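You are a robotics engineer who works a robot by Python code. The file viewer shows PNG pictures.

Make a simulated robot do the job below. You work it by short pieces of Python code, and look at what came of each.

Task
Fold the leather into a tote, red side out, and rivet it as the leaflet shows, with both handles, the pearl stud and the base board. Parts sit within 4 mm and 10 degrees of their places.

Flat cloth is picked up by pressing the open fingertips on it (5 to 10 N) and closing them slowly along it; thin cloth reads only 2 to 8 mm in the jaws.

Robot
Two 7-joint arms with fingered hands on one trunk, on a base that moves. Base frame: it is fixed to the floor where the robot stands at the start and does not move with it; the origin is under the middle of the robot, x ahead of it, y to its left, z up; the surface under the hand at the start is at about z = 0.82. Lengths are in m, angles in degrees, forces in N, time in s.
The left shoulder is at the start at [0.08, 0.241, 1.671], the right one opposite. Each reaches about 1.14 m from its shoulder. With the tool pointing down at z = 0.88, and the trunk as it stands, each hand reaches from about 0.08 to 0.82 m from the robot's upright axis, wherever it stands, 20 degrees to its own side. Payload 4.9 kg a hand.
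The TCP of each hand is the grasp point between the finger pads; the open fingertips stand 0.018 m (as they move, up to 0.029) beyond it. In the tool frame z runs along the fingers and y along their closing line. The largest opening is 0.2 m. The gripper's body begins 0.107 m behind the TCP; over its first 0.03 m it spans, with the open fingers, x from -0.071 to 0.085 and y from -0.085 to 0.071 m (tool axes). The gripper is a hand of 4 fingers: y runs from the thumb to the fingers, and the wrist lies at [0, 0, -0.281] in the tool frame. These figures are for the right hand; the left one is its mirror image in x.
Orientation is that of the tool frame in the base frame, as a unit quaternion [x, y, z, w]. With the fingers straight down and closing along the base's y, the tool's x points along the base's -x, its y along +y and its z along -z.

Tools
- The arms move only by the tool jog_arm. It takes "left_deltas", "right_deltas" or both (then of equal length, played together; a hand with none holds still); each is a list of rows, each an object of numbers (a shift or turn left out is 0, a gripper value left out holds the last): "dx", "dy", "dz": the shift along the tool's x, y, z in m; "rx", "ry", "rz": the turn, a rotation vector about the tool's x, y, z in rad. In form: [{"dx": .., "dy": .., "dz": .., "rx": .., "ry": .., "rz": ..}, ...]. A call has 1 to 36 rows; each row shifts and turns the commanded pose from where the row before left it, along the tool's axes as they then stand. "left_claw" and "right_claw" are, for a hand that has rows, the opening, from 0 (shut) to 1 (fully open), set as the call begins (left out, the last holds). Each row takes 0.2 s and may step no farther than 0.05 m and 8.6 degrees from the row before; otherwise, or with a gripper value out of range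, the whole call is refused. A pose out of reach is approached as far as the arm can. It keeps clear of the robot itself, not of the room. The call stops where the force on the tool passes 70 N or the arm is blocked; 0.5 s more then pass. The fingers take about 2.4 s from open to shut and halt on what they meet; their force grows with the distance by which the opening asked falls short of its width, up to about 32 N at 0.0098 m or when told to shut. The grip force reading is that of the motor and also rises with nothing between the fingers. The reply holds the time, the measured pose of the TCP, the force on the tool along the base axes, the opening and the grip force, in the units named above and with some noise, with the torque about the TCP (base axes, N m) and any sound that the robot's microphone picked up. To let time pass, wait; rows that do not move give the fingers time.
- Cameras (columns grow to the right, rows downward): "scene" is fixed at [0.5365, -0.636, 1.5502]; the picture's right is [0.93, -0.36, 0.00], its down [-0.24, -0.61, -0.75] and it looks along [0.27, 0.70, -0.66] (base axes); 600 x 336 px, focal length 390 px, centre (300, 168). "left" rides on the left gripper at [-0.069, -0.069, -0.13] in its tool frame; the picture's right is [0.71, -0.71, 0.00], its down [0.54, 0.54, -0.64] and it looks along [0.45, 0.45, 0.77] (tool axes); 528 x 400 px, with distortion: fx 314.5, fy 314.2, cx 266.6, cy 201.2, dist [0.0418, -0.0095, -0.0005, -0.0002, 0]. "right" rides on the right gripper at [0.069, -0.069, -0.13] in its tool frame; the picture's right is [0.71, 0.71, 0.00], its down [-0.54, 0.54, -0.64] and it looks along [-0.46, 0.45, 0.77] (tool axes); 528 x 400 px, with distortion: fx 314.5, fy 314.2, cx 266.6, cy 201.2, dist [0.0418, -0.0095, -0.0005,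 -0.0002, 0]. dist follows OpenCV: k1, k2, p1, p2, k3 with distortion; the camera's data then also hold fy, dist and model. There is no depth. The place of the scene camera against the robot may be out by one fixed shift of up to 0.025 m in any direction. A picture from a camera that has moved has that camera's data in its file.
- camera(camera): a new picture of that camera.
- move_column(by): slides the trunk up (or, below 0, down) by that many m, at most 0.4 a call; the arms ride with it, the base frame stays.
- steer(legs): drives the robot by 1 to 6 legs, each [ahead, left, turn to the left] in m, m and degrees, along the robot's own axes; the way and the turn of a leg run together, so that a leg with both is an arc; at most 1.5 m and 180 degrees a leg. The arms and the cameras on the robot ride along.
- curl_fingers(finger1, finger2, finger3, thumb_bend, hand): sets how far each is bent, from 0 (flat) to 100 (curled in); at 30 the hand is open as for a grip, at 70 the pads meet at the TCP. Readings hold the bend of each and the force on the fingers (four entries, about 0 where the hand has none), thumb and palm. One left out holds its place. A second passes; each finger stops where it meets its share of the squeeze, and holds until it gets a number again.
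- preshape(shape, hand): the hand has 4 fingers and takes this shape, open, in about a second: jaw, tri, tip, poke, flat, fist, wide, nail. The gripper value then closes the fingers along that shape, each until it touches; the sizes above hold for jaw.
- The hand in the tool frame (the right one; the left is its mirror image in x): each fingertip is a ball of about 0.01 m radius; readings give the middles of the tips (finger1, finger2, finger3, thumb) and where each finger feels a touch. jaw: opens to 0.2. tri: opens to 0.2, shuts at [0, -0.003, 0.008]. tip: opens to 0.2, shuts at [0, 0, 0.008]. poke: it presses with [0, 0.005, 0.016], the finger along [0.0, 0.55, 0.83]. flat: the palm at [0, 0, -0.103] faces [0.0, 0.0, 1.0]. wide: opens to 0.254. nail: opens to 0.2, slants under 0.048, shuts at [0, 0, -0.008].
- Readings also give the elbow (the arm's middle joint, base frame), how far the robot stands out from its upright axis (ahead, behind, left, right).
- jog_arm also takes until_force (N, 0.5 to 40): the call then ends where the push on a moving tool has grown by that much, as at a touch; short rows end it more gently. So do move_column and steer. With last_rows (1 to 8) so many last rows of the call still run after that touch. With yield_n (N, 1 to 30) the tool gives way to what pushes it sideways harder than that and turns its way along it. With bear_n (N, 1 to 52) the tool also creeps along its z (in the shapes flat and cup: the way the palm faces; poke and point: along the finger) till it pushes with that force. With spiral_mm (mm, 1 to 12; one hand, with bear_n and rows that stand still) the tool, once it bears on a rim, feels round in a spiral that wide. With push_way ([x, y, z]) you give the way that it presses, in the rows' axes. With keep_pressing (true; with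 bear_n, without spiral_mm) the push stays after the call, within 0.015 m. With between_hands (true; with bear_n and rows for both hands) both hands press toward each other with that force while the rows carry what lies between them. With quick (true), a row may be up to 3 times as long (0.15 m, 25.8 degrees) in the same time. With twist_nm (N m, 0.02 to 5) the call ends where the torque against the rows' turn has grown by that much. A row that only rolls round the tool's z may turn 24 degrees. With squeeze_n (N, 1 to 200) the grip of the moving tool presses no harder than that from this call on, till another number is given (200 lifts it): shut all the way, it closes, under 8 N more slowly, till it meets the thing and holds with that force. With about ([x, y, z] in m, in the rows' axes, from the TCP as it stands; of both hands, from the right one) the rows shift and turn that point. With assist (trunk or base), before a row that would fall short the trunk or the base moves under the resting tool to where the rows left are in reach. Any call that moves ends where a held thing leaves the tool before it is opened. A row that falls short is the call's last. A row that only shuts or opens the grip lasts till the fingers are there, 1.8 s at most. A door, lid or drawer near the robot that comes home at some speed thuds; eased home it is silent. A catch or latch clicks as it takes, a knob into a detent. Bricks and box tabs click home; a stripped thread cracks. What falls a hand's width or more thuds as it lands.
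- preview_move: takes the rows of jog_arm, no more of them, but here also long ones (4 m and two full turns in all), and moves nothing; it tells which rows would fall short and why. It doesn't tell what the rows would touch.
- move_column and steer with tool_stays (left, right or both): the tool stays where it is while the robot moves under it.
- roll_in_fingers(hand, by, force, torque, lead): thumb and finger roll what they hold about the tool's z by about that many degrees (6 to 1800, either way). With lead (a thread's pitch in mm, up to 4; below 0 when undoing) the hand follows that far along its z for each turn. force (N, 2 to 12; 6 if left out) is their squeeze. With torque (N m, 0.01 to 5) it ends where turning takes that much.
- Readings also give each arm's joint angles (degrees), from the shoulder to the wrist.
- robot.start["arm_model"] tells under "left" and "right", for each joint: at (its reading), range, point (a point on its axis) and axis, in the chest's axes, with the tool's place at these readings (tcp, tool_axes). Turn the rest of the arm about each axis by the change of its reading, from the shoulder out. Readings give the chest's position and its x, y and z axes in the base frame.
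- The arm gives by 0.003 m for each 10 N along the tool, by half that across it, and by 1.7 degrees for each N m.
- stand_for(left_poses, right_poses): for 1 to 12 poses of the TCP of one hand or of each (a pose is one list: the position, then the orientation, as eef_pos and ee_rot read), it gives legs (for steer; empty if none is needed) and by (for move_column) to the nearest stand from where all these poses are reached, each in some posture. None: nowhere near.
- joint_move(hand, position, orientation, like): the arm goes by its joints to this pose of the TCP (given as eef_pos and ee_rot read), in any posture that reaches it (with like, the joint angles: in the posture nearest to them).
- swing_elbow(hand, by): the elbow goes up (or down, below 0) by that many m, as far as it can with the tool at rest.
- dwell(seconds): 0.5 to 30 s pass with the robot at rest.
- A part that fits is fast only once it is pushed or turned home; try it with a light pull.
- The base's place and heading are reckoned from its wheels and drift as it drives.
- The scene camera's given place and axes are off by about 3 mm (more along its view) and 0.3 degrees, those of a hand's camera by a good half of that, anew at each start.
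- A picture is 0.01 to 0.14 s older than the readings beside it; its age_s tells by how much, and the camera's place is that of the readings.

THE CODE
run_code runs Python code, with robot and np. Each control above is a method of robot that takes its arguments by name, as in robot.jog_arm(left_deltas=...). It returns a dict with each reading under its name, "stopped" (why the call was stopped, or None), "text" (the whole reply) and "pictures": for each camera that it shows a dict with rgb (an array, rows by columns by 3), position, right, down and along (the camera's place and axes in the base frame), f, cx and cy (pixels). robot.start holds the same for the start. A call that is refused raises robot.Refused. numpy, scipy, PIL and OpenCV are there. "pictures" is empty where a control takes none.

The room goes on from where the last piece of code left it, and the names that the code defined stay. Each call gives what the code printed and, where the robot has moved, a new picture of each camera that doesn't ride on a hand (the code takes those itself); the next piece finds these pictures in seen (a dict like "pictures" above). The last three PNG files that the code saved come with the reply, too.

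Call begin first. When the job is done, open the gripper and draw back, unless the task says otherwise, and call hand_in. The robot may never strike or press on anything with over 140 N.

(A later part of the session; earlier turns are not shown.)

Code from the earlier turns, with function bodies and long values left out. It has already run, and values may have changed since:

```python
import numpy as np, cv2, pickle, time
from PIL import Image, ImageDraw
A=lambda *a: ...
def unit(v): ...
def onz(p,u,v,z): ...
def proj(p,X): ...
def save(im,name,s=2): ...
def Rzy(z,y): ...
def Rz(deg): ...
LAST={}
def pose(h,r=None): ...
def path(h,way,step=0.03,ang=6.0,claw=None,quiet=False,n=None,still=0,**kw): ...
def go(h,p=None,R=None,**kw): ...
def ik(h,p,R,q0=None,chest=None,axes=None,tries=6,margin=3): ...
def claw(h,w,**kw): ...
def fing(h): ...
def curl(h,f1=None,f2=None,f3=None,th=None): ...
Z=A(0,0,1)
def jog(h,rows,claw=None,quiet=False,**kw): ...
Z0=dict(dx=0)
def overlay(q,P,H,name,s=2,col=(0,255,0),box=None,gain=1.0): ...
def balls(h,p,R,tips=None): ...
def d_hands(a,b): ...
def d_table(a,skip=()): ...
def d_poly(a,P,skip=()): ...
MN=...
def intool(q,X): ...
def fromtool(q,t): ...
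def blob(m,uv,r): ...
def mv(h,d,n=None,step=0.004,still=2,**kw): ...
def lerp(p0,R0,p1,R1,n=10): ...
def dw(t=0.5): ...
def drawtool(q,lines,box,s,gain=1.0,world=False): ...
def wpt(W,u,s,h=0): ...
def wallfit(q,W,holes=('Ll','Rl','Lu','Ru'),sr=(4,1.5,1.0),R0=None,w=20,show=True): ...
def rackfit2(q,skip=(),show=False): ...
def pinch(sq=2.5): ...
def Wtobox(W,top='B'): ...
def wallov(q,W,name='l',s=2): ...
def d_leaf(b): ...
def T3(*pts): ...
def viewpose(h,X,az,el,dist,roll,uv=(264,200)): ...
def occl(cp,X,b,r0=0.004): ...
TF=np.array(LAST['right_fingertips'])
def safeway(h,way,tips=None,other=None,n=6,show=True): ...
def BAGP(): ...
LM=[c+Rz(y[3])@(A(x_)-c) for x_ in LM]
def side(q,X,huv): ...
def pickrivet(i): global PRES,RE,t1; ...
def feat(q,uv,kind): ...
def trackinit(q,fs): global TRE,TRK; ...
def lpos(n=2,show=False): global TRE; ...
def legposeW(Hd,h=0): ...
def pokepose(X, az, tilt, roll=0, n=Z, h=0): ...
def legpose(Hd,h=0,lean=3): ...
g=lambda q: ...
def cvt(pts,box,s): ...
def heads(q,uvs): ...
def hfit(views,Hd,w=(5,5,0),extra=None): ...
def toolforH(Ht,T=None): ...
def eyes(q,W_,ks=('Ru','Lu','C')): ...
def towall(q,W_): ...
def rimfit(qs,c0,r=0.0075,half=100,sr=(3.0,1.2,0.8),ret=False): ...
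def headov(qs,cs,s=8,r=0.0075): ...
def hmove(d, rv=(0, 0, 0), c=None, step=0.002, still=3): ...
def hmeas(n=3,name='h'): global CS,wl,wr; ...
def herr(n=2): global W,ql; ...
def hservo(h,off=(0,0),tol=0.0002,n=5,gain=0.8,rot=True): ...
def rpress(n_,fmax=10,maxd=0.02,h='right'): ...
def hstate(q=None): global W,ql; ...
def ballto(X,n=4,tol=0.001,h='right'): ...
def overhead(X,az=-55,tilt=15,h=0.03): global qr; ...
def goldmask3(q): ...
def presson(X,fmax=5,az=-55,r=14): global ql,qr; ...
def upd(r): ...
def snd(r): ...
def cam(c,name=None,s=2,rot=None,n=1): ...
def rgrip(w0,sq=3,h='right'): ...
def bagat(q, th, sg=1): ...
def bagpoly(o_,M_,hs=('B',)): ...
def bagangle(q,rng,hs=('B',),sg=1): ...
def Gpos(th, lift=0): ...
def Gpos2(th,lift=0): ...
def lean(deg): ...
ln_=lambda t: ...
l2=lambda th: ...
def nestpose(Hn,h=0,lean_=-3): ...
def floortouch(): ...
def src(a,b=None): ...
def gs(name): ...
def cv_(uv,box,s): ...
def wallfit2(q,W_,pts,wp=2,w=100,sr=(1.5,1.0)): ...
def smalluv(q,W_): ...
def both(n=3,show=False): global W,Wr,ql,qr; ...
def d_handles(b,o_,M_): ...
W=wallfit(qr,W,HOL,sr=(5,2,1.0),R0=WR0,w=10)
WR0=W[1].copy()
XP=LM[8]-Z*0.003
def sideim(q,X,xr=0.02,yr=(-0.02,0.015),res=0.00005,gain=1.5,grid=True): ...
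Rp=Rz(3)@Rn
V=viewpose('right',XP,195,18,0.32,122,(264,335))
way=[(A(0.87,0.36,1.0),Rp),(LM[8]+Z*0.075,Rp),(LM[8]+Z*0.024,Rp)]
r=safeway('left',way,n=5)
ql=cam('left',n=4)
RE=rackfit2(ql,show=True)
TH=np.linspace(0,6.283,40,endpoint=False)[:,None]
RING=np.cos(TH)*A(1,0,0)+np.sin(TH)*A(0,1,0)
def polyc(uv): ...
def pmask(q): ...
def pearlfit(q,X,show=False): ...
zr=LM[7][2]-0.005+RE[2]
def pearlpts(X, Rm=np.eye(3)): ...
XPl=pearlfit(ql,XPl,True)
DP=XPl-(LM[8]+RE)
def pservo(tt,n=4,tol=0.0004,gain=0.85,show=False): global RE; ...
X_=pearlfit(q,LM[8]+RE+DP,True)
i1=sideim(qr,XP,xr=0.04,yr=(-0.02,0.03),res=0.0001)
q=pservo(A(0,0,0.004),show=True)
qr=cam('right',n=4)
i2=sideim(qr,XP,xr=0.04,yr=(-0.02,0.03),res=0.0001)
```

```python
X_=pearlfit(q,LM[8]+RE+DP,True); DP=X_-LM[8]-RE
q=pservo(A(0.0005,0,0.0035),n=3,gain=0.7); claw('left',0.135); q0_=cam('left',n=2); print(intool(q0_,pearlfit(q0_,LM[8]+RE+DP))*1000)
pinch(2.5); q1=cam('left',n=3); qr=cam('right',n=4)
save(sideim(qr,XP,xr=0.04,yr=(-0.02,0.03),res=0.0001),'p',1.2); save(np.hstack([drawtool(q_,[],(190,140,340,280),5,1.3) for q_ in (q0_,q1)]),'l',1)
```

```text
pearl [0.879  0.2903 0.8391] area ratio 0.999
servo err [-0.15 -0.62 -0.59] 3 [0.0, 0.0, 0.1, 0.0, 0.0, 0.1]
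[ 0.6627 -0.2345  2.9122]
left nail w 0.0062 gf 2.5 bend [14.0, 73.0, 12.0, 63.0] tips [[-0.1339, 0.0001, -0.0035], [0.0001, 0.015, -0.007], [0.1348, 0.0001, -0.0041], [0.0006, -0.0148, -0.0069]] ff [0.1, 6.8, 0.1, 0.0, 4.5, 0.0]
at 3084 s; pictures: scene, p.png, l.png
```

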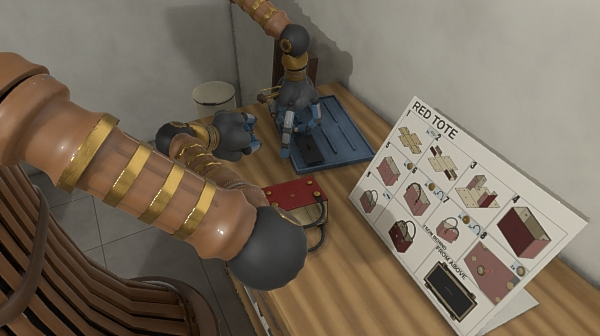

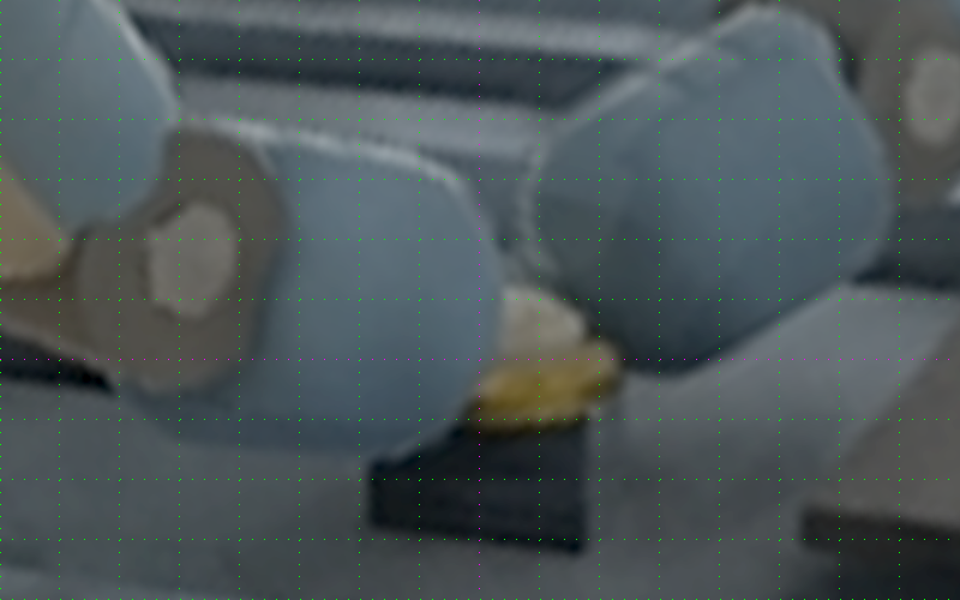

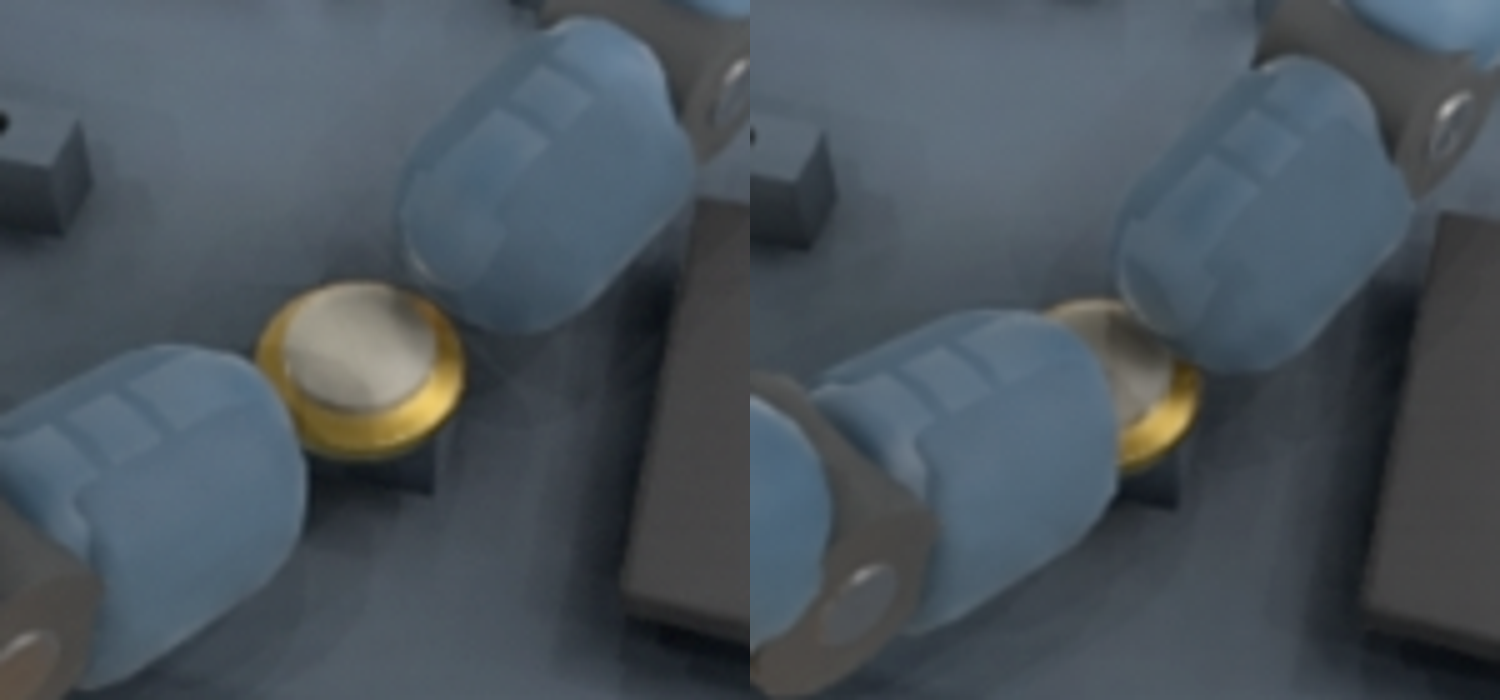

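```python
jog('left',[Z0]*8,claw=0.18,squeeze_n=2,quiet=True); dw(0.8); fing('left')
q=pservo(A(0.0003,0,0.002),n=1,gain=0.8); X_=pearlfit(q,LM[8]+RE+DP,True); print((X_-LM[8]-RE-DP)*1000); DP=X_-LM[8]-RE
q0_=pservo(A(0.0003,0,-0.0007),n=4,gain=0.7); qr=cam('right',n=4); i1=sideim(qr,XP,xr=0.04,yr=(-0.02,0.03),res=0.0001)
pinch(2.5); q1=cam('left',n=3); qr=cam('right',n=4); RE=rackfit2(q1,(),True); t1=intool(q1,LM[8]+RE+DP); print(t1*1000,LAST['left_ft_force'])
save(np.vstack([i1,sideim(qr,XP,xr=0.04,yr=(-0.02,0.03),res=0.0001)]),'p',1.2); save(np.hstack([drawtool(q_,[],(190,140,340,280),5,1.3) for q_ in (q0_,q1)]),'l',1)
```

```text
left nail w 0.0366 gf 0.2 bend [0.0, 68.0, 0.0, 58.0] tips [[-0.1463, -0.0002, -0.0135], [-0.0003, 0.0284, -0.0082], [0.1455, 0.0001, -0.0123], [0.0, -0.0282, -0.0082]] ff [0.0, 0.0, 0.0, 0.0, 0.0, 0.0]
servo err [-0.17 -0.49 -1.67] 1 [0.1, 0.0, 0.0, 0.0, 0.1, 0.0]
pearl [0.877  0.2911 0.8394] area ratio 0.983
[-0.3339  0.8116  0.    ]
servo err [-0.53  0.84 -0.06] 4 [0.0, 0.0, 0.1, 0.0, 0.2, 0.0]
left nail w 0.0152 gf 2.3 bend [13.0, 71.0, 12.0, 63.0] tips [[-0.1345, -0.0003, -0.0036], [-0.0004, 0.0213, -0.008], [0.1352, 0.0004, -0.0032], [0.0005, -0.0146, -0.0076]] ff [0.0, 3.2, 0.0, 0.1, 2.9, 0.0]
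[] used [] holes [6, 7] [-1.1 -1.4  2.3] [-0.1  0.1  0.1 -0.1]
[0.9296 0.8851 0.8057] [0.9, -0.4, 1.5]
at 3099 s; pictures: scene, p.png, l.png
```

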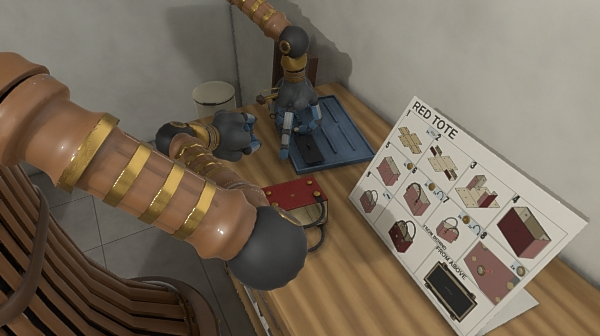

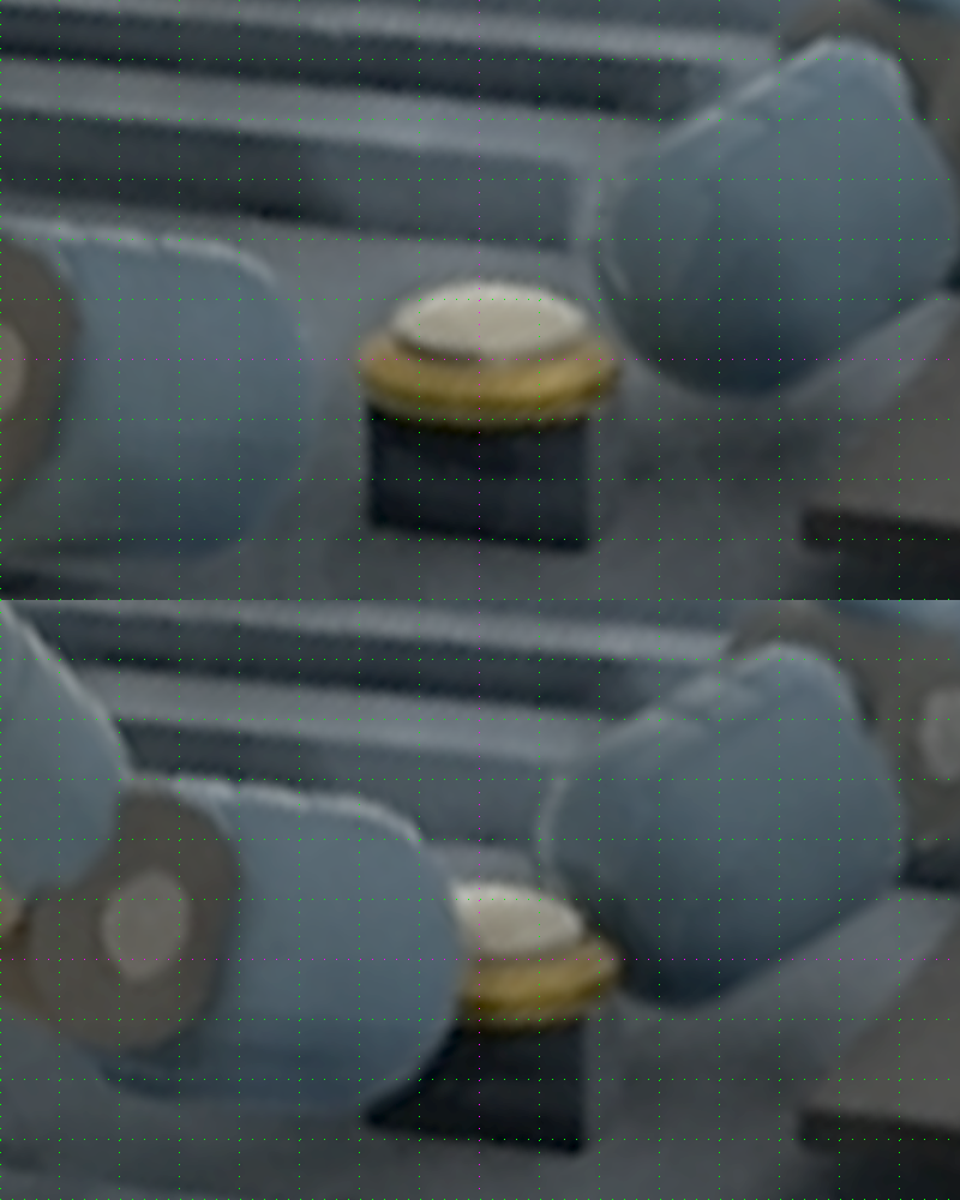

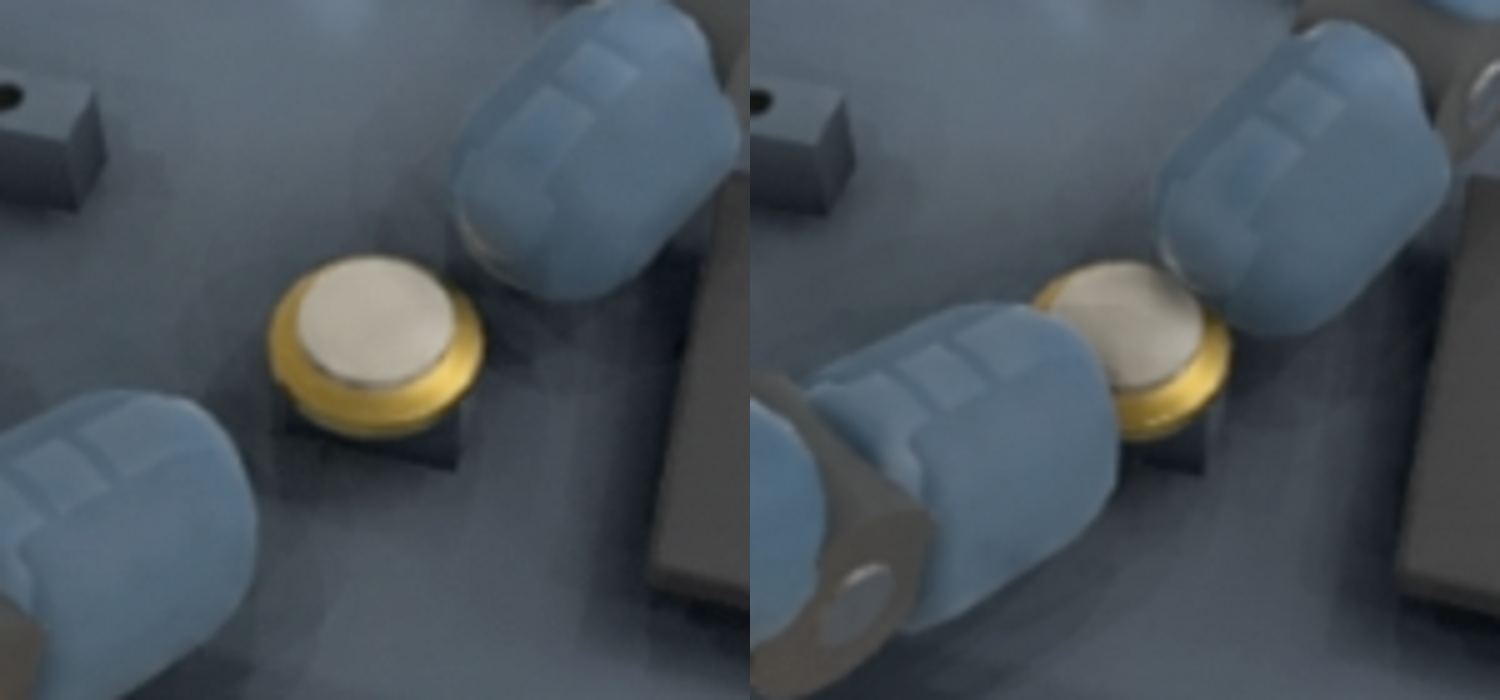

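```python
r=robot.dwell(seconds=0.5); upd(r); print(r['text'][:2500])
```

```text
t: 3099.1
left_eef_pos: [0.8768, 0.2923, 0.8406]
left_ee_rot: [0.884, 0.468, 0.001, -0.001]
left_ft_force: [0.9, 0.3, 1.9]
left_mean force: [0.31, -0.16, 1.54]
left_ft_torque: [0.0, 0.0, 0.01]
left_gripper_width: 0.0152
left_gripper_force: 2.2
left_shape: nail
left_bend: [13.0, 71.0, 12.0, 63.0]
left_finger forces: [0.0, 3.1, 0.1, 0.0, 2.8, 0.1]
left_fingertips: [[-0.1345, -0.0003, -0.0036], [-0.0004, 0.0213, -0.008], [0.1352, 0.0004, -0.0032], [0.0005, -0.0146, -0.0076]]
left_touch: [-, [0.0001, 0.0139, -0.0005], -, [0.0011, -0.0065, 0.0003]]
left_joint angles: [42.2, 80.6, -117.0, 95.1, 76.7, -64.4, 24.3]
left_elbow: [0.6458, 0.579, 1.3092]
right_eef_pos: [0.7457, 0.2067, 0.921]
right_ee_rot: [0.534, 0.656, 0.5, 0.185]
right_ft_force: [-0.5, -0.1, -0.7]
right_mean force: [-0.39, -0.16, 0.41]
right_ft_torque: [0.02, 0.03, 0.05]
right_gripper_width: 0.0001
right_gripper_force: 0.1
right_shape: fist
right_bend: [100.0, 95.0, 100.0, 100.0]
right_finger forces: [0.1, 0.0, 0.0, 0.1, 0.0, 0.1]
right_fingertips: [[-0.0137, 0.0031, -0.0962], [0.0142, -0.0232, -0.0461], [0.02, -0.0031, -0.0634], [-0.0007, 0.0034, -0.0896]]
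right_joint angles: [31.5, 55.1, -127.6, 122.0, -24.8, -73.5, 108.9]
right_elbow: [0.6053, -0.3222, 1.1232]
trunk travel left (down, up): [-0.42, 0.42]
robot x, y, heading: [0.2162, 0.0789, -0.1]
stands out: [0.755, 0.3, 0.597, 0.474]
chest position: [0.2182, 0.079, 1.4021]
chest axes: [[1.0, -0.0049, -0.0043], [0.0049, 1.0, -0.0008], [0.0043, 0.0008, 1.0]]
at 3099 s; pictures: scene
```

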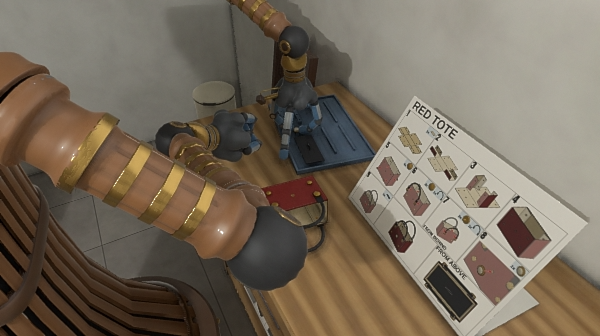

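```python
ims=[]
for dz in [0.002,0.004,0.006]:
    q=pservo(t1+A(0,0,dz),n=2,tol=0.0005,gain=0.7); ims.append(sideim(cam('right',n=3),XP,xr=0.025,yr=(-0.015,0.025),res=0.0001,grid=False))
mv('left',Z*0.006,step=0.002,quiet=True); ims.append(sideim(cam('right',n=3),XP,xr=0.025,yr=(-0.015,0.025),res=0.0001,grid=False)); fing('left')
save(np.vstack([np.hstack(ims[:2]),np.hstack(ims[2:])]),'p',1.3); q2=cam('left',n=3); save(np.hstack([drawtool(q_,[],(190,140,340,280),5,1.3) for q_ in (q1,q2)]),'l',1); print(LAST['left_touch'])
```

```text
servo err [ 0.22 -0.53 -0.37] 2 [0.0, 2.0, 0.0, 0.0, 2.2, 0.1]
servo err [-0.23  0.55  0.86] 2 [0.0, 2.0, 0.0, 0.1, 1.9, 0.0]
servo err [ 0.11 -0.37 -0.28] 2 [0.0, 2.0, 0.0, 0.1, 2.0, 0.1]
left nail w 0.0152 gf 1.7 bend [13.0, 71.0, 12.0, 63.0] tips [[-0.1345, -0.0003, -0.0036], [-0.0004, 0.0213, -0.008], [0.1352, 0.0004, -0.0032], [0.0005, -0.0146, -0.0076]] ff [0.0, 2.0, 0.0, 0.1, 2.0, 0.1]
[None, [-0.0001, 0.0138, -0.0004], None, [0.0021, -0.0067, -0.0003]]
at 3108 s; pictures: scene, p.png, l.png
```

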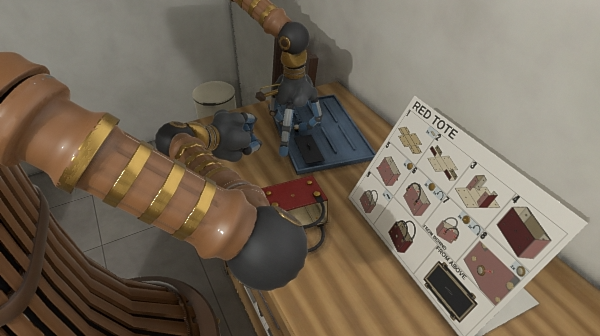

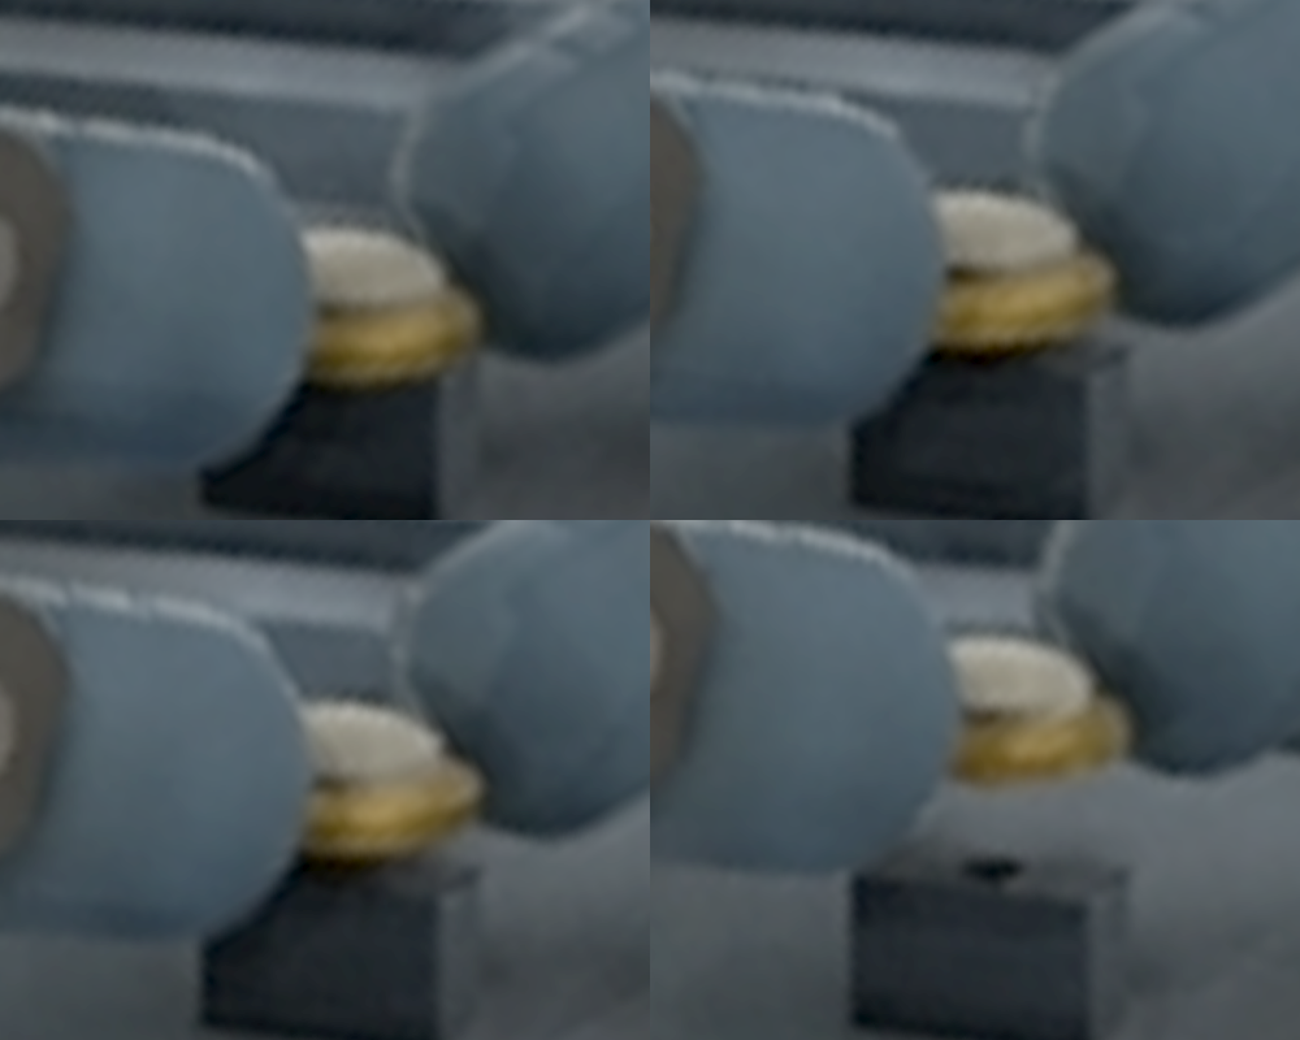

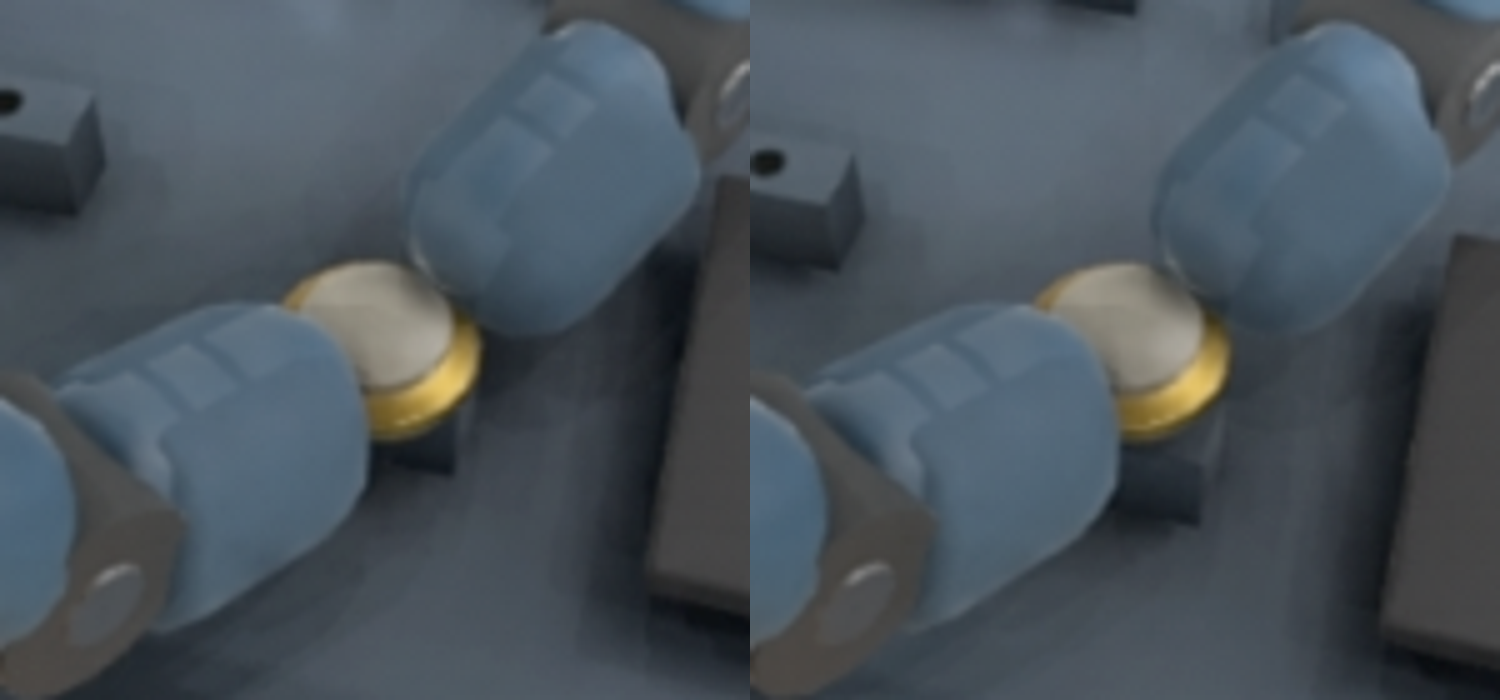

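```python
mv('left',Z*0.012,step=0.004,quiet=True)
jog('left',[Z0]*5,claw=0,squeeze_n=4,quiet=True); dw(0.6); fing('left')
for k in range(4): curl('left',0,None,0,None)
fing('left'); q3=cam('left',n=3); print(LAST['left_touch'])
r=safeway('left',[(pose('left')[0]+Z*0.06,Rp)],n=3); assert r[4]>15
mv('left',Z*0.06,step=0.008,still=3,quiet=True); dw(0.4); ql=cam('left',n=3); qr=cam('right',n=8); Xp=fromtool(ql,A(0.001,0.003,0.003)); print(np.degrees(np.arcsin(unit(qr['position']-Xp)[2])))
save(sideim(qr,Xp,xr=0.03,yr=(-0.015,0.02),res=0.00006,gain=1.7),'p',1); save(np.hstack([drawtool(q_,[],(190,140,340,280),5,1.3) for q_ in (q3,ql)]),'l',1)
```

```text
left nail w 0.0148 gf 4.1 bend [19.0, 71.0, 19.0, 63.0] tips [[-0.1272, -0.0002, -0.0002], [-0.0004, 0.0213, -0.008], [0.1266, -0.0001, 0.0011], [0.0005, -0.0146, -0.0076]] ff [0.1, 3.1, 0.0, 0.1, 3.2, 0.1]
left fingers w 0.1254 gf 3.0 bend [3.0, 71.0, 5.0, 63.0] tips [[-0.1401, 0.0002, -0.0098], [-0.0004, 0.0213, -0.008], [0.1405, -0.0002, -0.0102], [0.0005, -0.0146, -0.0076]] ff [0.0, 3.3, 0.1, 0.0, 3.3, 0.0]
[None, [0.0006, 0.0143, 0.0012], None, [0.0022, -0.0071, 0.0014]]
ik,table,bag,leaf,hands [  0.  59. 142. 218.  49.] [  44.   86. -112.  100.   81.  -70.   24.]
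3.539822048128231
at 3120 s; pictures: scene, p.png, l.png
```

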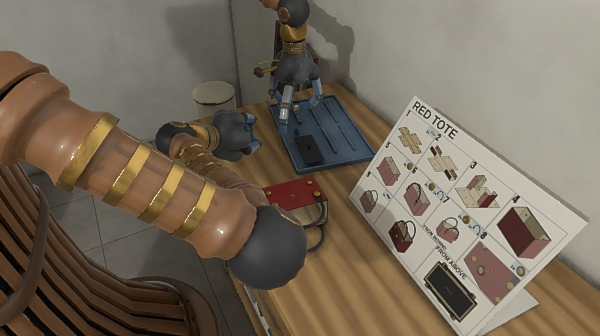

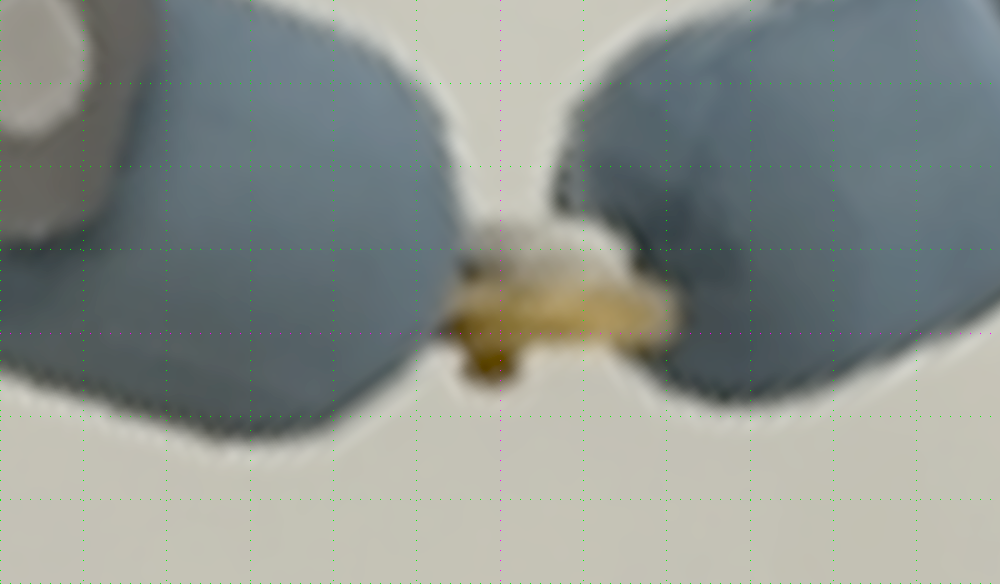

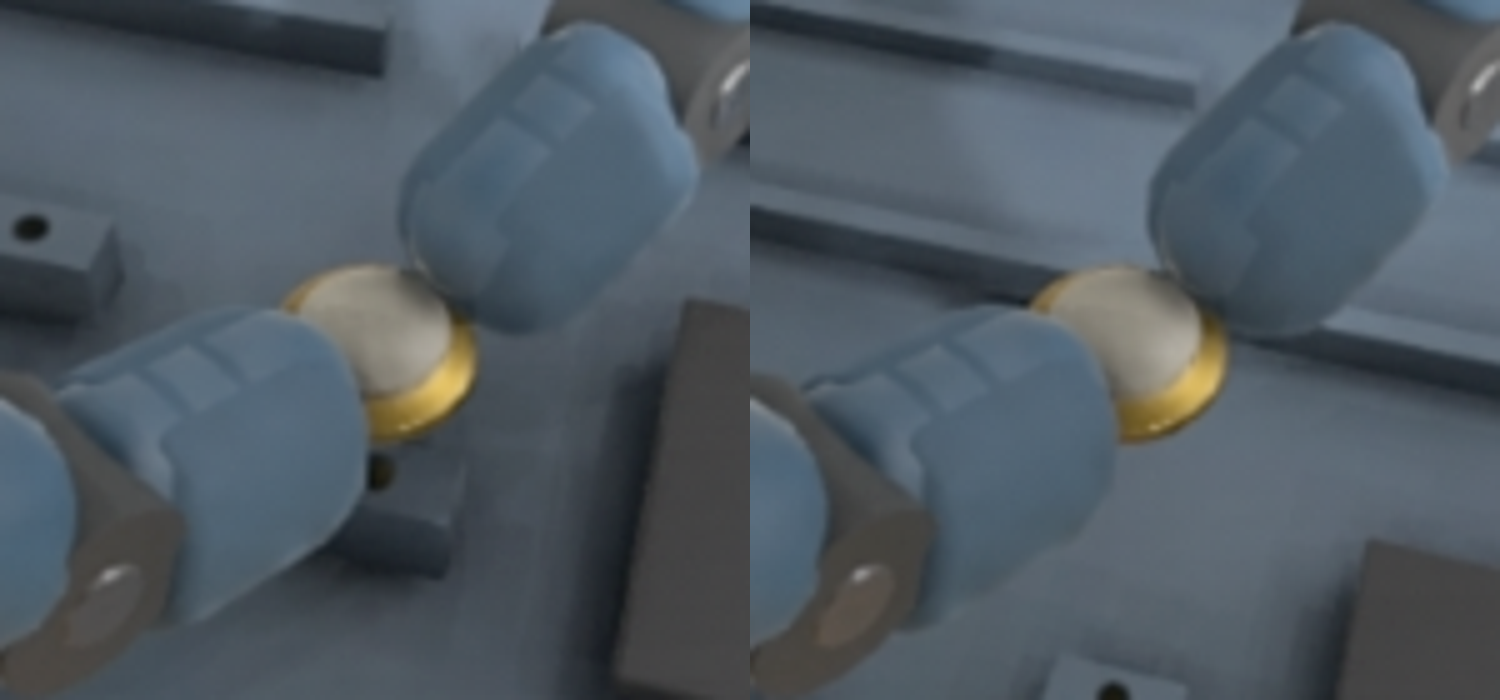

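```python
TPP=A(0.001,0.003,0.004)   # first guess of the pin tip in the tool
nW=W[1][:,2]; XH=wpt(W,0,52); oB,MB=Wtobox(W,'B'); print(MB)
def pearlpose(yaw,h):
    R_=Rzy(-nW,Rz(yaw)@Rp[:,1]); return XH+nW*h-R_@TPP,R_
for yaw in (-60,-30,0,30,60):
    p_,R_=pearlpose(yaw,0.0); b=balls('left',p_,R_); print(yaw,np.round(R_[:,1],2),ik('left',p_,R_,[34,59,-101,116,58,-91,74],tries=1),d_poly(b,BAGP(),skip=('th.tip','f2.tip','th.2','f2.2')),d_handles(b,oB,MB),d_leaf(b))
res=[]
for yaw in (-30,0,30):
  bls=[balls('left',*pearlpose(yaw,h)) for h in (0,0.025)]
  for az in (150,165,180,195,210,225,240,255,270,285):
    best=None
    for dist in (0.22,0.25,0.28,0.31):
      for roll in range(0,360,30):
        el=12+np.degrees(np.arcsin(-nW[:2]@A(np.cos(np.radians(az)),np.sin(np.radians(az)))))
        V=viewpose('right',XH,az,el,dist,roll,(264,335)); b=balls('right',*V,TF); cp=V[0]+V[1]@MN['right'][0]
        m=(min(d_hands(b,x)[0] for x in bls),d_table(b)[0],d_poly(b,BAGP())[0],d_handles(b,oB,MB)[0],d_leaf(b))
        if min(m)<20: continue
        oc=min(occl(cp,XH+nW*0.025,bls[1]),occl(cp,XH,bls[1]),occl(cp,XH+nW*0.028,b))
        e,q=ik('right',*V,[32,55,-110,115,20,-70,60],tries=1,margin=6)
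        if e<1: best=(yaw,az,round(el),dist,roll,m,oc,q); break
      if best: break
    print(best)
```

```text
[[-0.9999  0.0058 -0.0125]
 [ 0.0129  0.0718 -0.9973]
 [ 0.0049  0.9974  0.0718]]
-60 [-0.07 -0.99  0.07] (np.float64(0.0), array([  16.,   74., -104.,  102.,   71.,  -76.,   -4.])) (6, 'th.1', 'B') (35, 'f2.1') 61
-30 [ 0.44 -0.9   0.06] (np.float64(0.0), array([ 18.,  67., -99., 102.,  66., -83.,  23.])) (6, 'th.1', 'B') (21, 'f2.1') 78
0 [ 0.83 -0.56  0.04] (np.float64(0.0), array([ 18.,  62., -94., 102.,  62., -88.,  51.])) (6, 'th.1', 'B') (17, 'f2.1') 141
30 [ 1.   -0.07 -0.  ] (np.float64(0.0), array([ 18.,  60., -92., 102.,  61., -90.,  80.])) (6, 'th.1', 'B') (24, 'f1.2') 137
60 [ 0.9   0.43 -0.04] (np.float64(0.0), array([ 18.,  55., -88., 102.,  57., -94., 107.])) (6, 'th.1', 'B') (20, 'th.1') 140
(-30, 150, 10, 0.31, 210, (28, 109, 97, 164, 317), 2, array([ -29.,   94., -140.,  117.,   77., -109.,  111.]))
None
None
None
None
(-30, 225, 15, 0.25, 120, (33, 87, 68, 31, 210), 9, array([  84.,   81., -137.,  121.,   13.,   13.,   56.]))
(-30, 240, 16, 0.25, 120, (22, 89, 69, 31, 172), 6, array([  71.,   88., -137.,  110.,    9.,   30.,   63.]))
(-30, 255, 16, 0.28, 60, (72, 24, 88, 27, 128), 3, array([  78.,   55., -112.,   79.,  146.,  -73.,  -35.]))
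(-30, 270, 16, 0.25, 240, (32, 88, 55, 34, 209), 1, array([  83.,   79., -131.,  117.,  -28.,   26.,  -38.]))
(-30, 285, 16, 0.25, 120, (22, 89, 48, 40, 49), -1, array([ 50.,  62., -96.,  68., 132., -91., -87.]))
(0, 150, 10, 0.28, 210, (23, 103, 76, 142, 289), -2, array([ -25.,   93., -141.,  117.,   73., -109.,  109.]))
None
None
None
None
None
(0, 240, 16, 0.28, 60, (34, 23, 88, 27, 177), 3, array([  76.,   75., -141.,   94.,   13.,   51.,  109.]))
(0, 255, 16, 0.25, 120, (31, 90, 65, 32, 136), 9, array([  78.,   61., -108.,   97.,  128.,  -62.,  -71.]))
(0, 270, 16, 0.25, 120, (22, 90, 57, 34, 105), 6, array([  64.,   60., -100.,   83.,  130.,  -78.,  -78.]))
(0, 285, 16, 0.28, 120, (39, 97, 71, 58, 48), 3, array([ 50.,  64., -96.,  65., 133., -94., -89.]))
(30, 150, 10, 0.28, 210, (42, 103, 76, 142, 289), 1, array([ -25.,   93., -141.,  117.,   73., -109.,  109.]))
None
None
None
None
(30, 225, 15, 0.31, 60, (31, 29, 100, 60, 245), 5, array([ 100.,   68., -141.,  108.,    0.,   38.,  113.]))
(30, 240, 16, 0.31, 210, (27, 132, 105, 92, 301), 7, array([  91.,   89., -141.,  139.,  -38.,   -8.,   10.]))
(30, 255, 16, 0.25, 270, (28, 64, 33, 28, 242), 9, array([ 101.,   67., -140.,  121.,  -27.,   17.,  -79.]))
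(30, 270, 16, 0.28, 60, (34, 24, 77, 33, 67), 2, array([  60.,   56., -103.,   60.,  146.,  -90.,  -39.]))
(30, 285, 16, 0.25, 120, (28, 89, 48, 40, 49), 9, array([ 50.,  62., -96.,  68., 132., -91., -87.]))
at 3120 s; pictures: none, as the robot has not moved
```

```python
YW=(-25,-10,5,20,35,50,65); bls=[balls('left',*pearlpose(y,0.025)) for y in YW]+[balls('left',*pearlpose(y,0)) for y in YW]
for az in (250,260,270):
  for dist in (0.26,0.28,0.30):
    for roll in (90,110,130):
        V=viewpose('right',XH,az,16,dist,roll,(264,335)); b=balls('right',*V,TF); cp=V[0]+V[1]@MN['right'][0]
        e,q=ik('right',*V,[70,60,-105,90,128,-70,-75],tries=1,margin=6)
        print(az,dist,roll,[d_hands(b,x)[0] for x in bls[:7]],min(d_hands(b,x)[0] for x in bls[7:]),d_table(b)[0],d_handles(b,oB,MB)[0],d_leaf(b),[occl(cp,XH+nW*0.025,x) for x in bls[:7]],round(e),q.astype(int))
```

```text
250 0.26 90 [47, 58, 37, 8, -16, -13, 3] -19 67 14 134 [5, 8, 10, 0, 8, 6, 3] 0 [  81   58 -112   91  139  -63  -54]
250 0.26 110 [31, 45, 24, 0, -17, -20, 8] -18 85 28 143 [5, 8, 10, 0, 8, 6, 3] 0 [  82   61 -111   97  132  -59  -65]
250 0.26 130 [27, 40, 13, -7, -16, -16, 13] -19 100 42 164 [5, 8, 10, 0, 8, 6, 3] 0 [  84   63 -111  105  124  -54  -75]
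250 0.28 90 [62, 75, 48, 17, -10, -13, 19] -9 72 29 143 [5, 8, 10, 0, 8, 6, 3] 0 [  82   60 -113   91  140  -64  -55]
250 0.28 110 [50, 65, 38, 14, -15, -9, 23] -6 90 39 153 [5, 8, 10, 0, 8, 6, 3] 0 [  83   64 -112   98  135  -59  -67]
250 0.28 130 [46, 54, 28, 6, -12, 0, 31] -5 106 52 174 [5, 8, 10, 0, 8, 6, 3] 0 [  86   64 -111  106  126  -55  -76]
250 0.3 90 [79, 92, 56, 21, 3, 6, 36] 3 78 47 153 [5, 8, 10, 0, 8, 6, 3] 0 [  83   61 -113   91  142  -65  -56]
250 0.3 110 [69, 81, 52, 19, -2, 9, 40] 7 96 55 162 [5, 8, 10, 0, 8, 6, 3] 0 [  84   65 -113   98  137  -60  -69]
250 0.3 130 [66, 70, 44, 14, -4, 14, 41] 9 111 64 183 [5, 8, 10, 0, 8, 6, 3] 0 [  87   66 -111  106  127  -57  -78]
260 0.26 90 [43, 50, 58, 26, -1, -21, -17] -19 67 18 108 [3, 6, 9, 2, 9, 7, 5] 0 [  70   59 -107   80  140  -73  -57]
260 0.26 110 [25, 35, 43, 16, -7, -18, -11] -19 85 30 118 [3, 6, 9, 2, 9, 7, 5] 0 [  73   60 -105   88  133  -70  -68]
260 0.26 130 [17, 33, 29, 5, -12, -18, -7] -16 100 42 141 [3, 6, 9, 2, 9, 7, 5] 0 [  76   61 -104   96  125  -66  -79]
260 0.28 90 [57, 66, 68, 38, 5, -9, -3] -14 72 33 114 [3, 6, 9, 2, 9, 7, 5] 0 [  72   60 -107   80  140  -75  -57]
260 0.28 110 [43, 54, 56, 29, 2, -16, 2] -11 90 42 125 [3, 6, 9, 2, 9, 7, 5] 0 [  74   61 -105   88  133  -72  -69]
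260 0.28 130 [37, 52, 44, 20, -5, -21, 12] -8 106 54 148 [3, 6, 9, 2, 9, 7, 5] 0 [  78   61 -104   96  125  -68  -80]
260 0.3 90 [73, 83, 80, 44, 12, -2, 16] 1 78 49 121 [3, 6, 9, 2, 9, 7, 5] 0 [  73   60 -107   80  141  -77  -58]
260 0.3 110 [62, 74, 71, 41, 9, -5, 20] 4 96 56 131 [3, 6, 9, 2, 9, 7, 5] 0 [  75   62 -105   87  134  -74  -69]
260 0.3 130 [57, 72, 60, 33, 6, -3, 25] 10 111 66 154 [3, 6, 9, 2, 9, 7, 5] 0 [  79   62 -103   96  126  -70  -81]
270 0.26 90 [43, 44, 53, 46, 16, -10, -14] -19 67 24 76 [2, 5, 7, 9, -9, 9, 7] 0 [  60   60 -103   69  141  -84  -61]
270 0.26 110 [24, 27, 40, 32, 6, -13, -19] -18 85 34 94 [2, 5, 7, 9, -9, 9, 7] 0 [  63   61 -102   78  135  -80  -73]
270 0.26 130 [12, 22, 39, 20, -2, -16, -20] -19 100 44 120 [2, 5, 7, 9, -9, 9, 7] 0 [  67   62 -101   87  128  -76  -85]
270 0.28 90 [56, 59, 70, 57, 28, -6, -17] -15 72 38 79 [1, 4, 7, 9, -8, 9, 7] 0 [  60   61 -103   68  142  -86  -62]
270 0.28 110 [40, 46, 59, 46, 20, -10, -18] -11 90 46 97 [1, 4, 7, 9, -8, 9, 7] 0 [  63   62 -101   77  135  -82  -74]
270 0.28 130 [31, 42, 58, 35, 12, -14, -10] -4 106 56 124 [1, 4, 7, 9, -8, 9, 7] 0 [  68   62 -100   86  129  -77  -86]
270 0.3 90 [70, 75, 87, 68, 31, 5, 0] 5 78 53 83 [1, 4, 7, 9, -8, 9, 7] 0 [  61   61 -103   67  142  -88  -62]
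270 0.3 110 [58, 65, 79, 60, 29, 3, 0] 8 96 60 101 [1, 4, 7, 9, -8, 9, 7] 0 [  64   63 -101   76  136  -83  -75]
270 0.3 130 [51, 62, 75, 51, 22, 0, 5] 13 111 68 128 [1, 4, 7, 9, -8, 9, 7] 0 [  69   63 -100   86  129  -79  -87]
at 3120 s; pictures: none, as the robot has not moved
```

```python
VP=viewpose('right',XH,262,16,0.275,100,(264,335)); print(VP[0],VP[1][:,2],VP[1][:,1])
p0,R0=pose('right'); print(p0,R0[:,2],R0[:,1])
Rd=Rzy(A(0.35,0.3,-0.9),R0[:,1]); L_=lerp(p0,Rd,VP[0],VP[1],2)
way=[(A(0.72,0.17,1.04),lerp(p0,R0,p0,Rd,2)[1][1]),(A(0.72,0.03,1.07),Rd),(A(0.75,-0.16,1.06),L_[1][1]),(VP[0]+A(0,-0.03,0.07),VP[1]),VP]; r=safeway('right',way,n=6)
q=A(LAST['right_joint angles'])
for p_,R_ in way: e,q=ik('right',p_,R_,q,tries=1); print(round(e,1),q,d_handles(balls('right',p_,R_),oB,MB))
```

```text
[ 0.7916 -0.1513  0.9458] [-0.151   0.9414 -0.3017] [0.5945 0.3303 0.7331]
[0.7457 0.2068 0.921 ] [ 0.7769  0.4585 -0.4314] [ 0.5158 -0.0706  0.8538]
ik,table,bag,leaf,hands [  0.  80.  95. 111.  61.] [ 72.  52. -96.  82. 126. -82. -58.]
0.0 [  31.   67. -109.  139.   17.  -84.   98.] (214, 'f3.0')
0.0 [ 49.  76. -98. 142.  53. -80.  82.] (180, 'f3.0')
0.0 [ 89.  66. -98. 123. 101. -61.  -6.] (158, 'th.0')
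0.0 [ 75.  56. -92.  87. 129. -84. -53.] (120, 'th.0')
0.0 [ 72.  52. -95.  82. 126. -82. -58.] (66, 'f2.tip')
at 3120 s; pictures: none, as the robot has not moved
```

```python
path('right',way,step=0.02,ang=6,still=3); print(LAST['right_joint angles']); qr0=cam('right',n=8); fing('left')
p0,R0=pose('left'); PA=pearlpose(-27,0.025)
way=[(p0+Z*0.03,R0),(A(0.80,0.12,0.97),Rz(-14)@R0),(PA[0]+Z*0.02,PA[1]),PA]; r=safeway('left',way,n=4); assert r[0]<1 and r[4]>20 and r[2]>10
path('left',way,step=0.012,ang=3,still=3); dw(0.5); fing('left')
ql=cam('left',n=5); W=wallfit(ql,W,(),sr=(5,2,1.0),R0=WR0,w=20); wallov(ql,W,'l'); qr=cam('right',n=8); overlay(qr,{},{'h':XH},'r',2)
```

```text
right t 3129.8 p [ 0.7941 -0.1517  0.946 ] z [-0.152  0.943 -0.297] y [0.594 0.327 0.735] F [0.9, -0.2, -0.5] w 0.0001 gf 0.0 stop: None
[72.0, 54.1, -98.1, 82.2, 128.9, -80.2, -59.2]
left fingers w 0.1254 gf 3.1 bend [3.0, 71.0, 5.0, 63.0] tips [[-0.1401, 0.0002, -0.0098], [-0.0004, 0.0213, -0.008], [0.1405, -0.0002, -0.0102], [0.0005, -0.0146, -0.0076]] ff [0.0, 3.2, 0.1, 0.1, 3.1, 0.0]
ik,table,bag,leaf,hands [  0. 103.  25.  95.  78.] [  15.   84. -109.  105.   79.  -69.   32.]
left t 3138.9 p [ 0.7491 -0.023   0.9301] z [-0.001 -0.075 -0.997] y [ 0.484 -0.873  0.065] F [0.0, -0.3, -0.3] w 0.1254 gf 3.0 stop: None
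left fingers w 0.1254 gf 3.3 bend [3.0, 71.0, 4.0, 63.0] tips [[-0.1401, 0.0002, -0.0098], [-0.0004, 0.0213, -0.008], [0.1405, -0.0002, -0.0102], [0.0005, -0.0146, -0.0076]] ff [0.1, 3.3, 0.1, 0.0, 3.1, 0.1]
wall [  2.1 142.9  77.3] n [0.005 0.066 0.998] segs 33 holes [] med 0.03 p90 0.08
at 3139 s; pictures: scene, l.png, r.png
```

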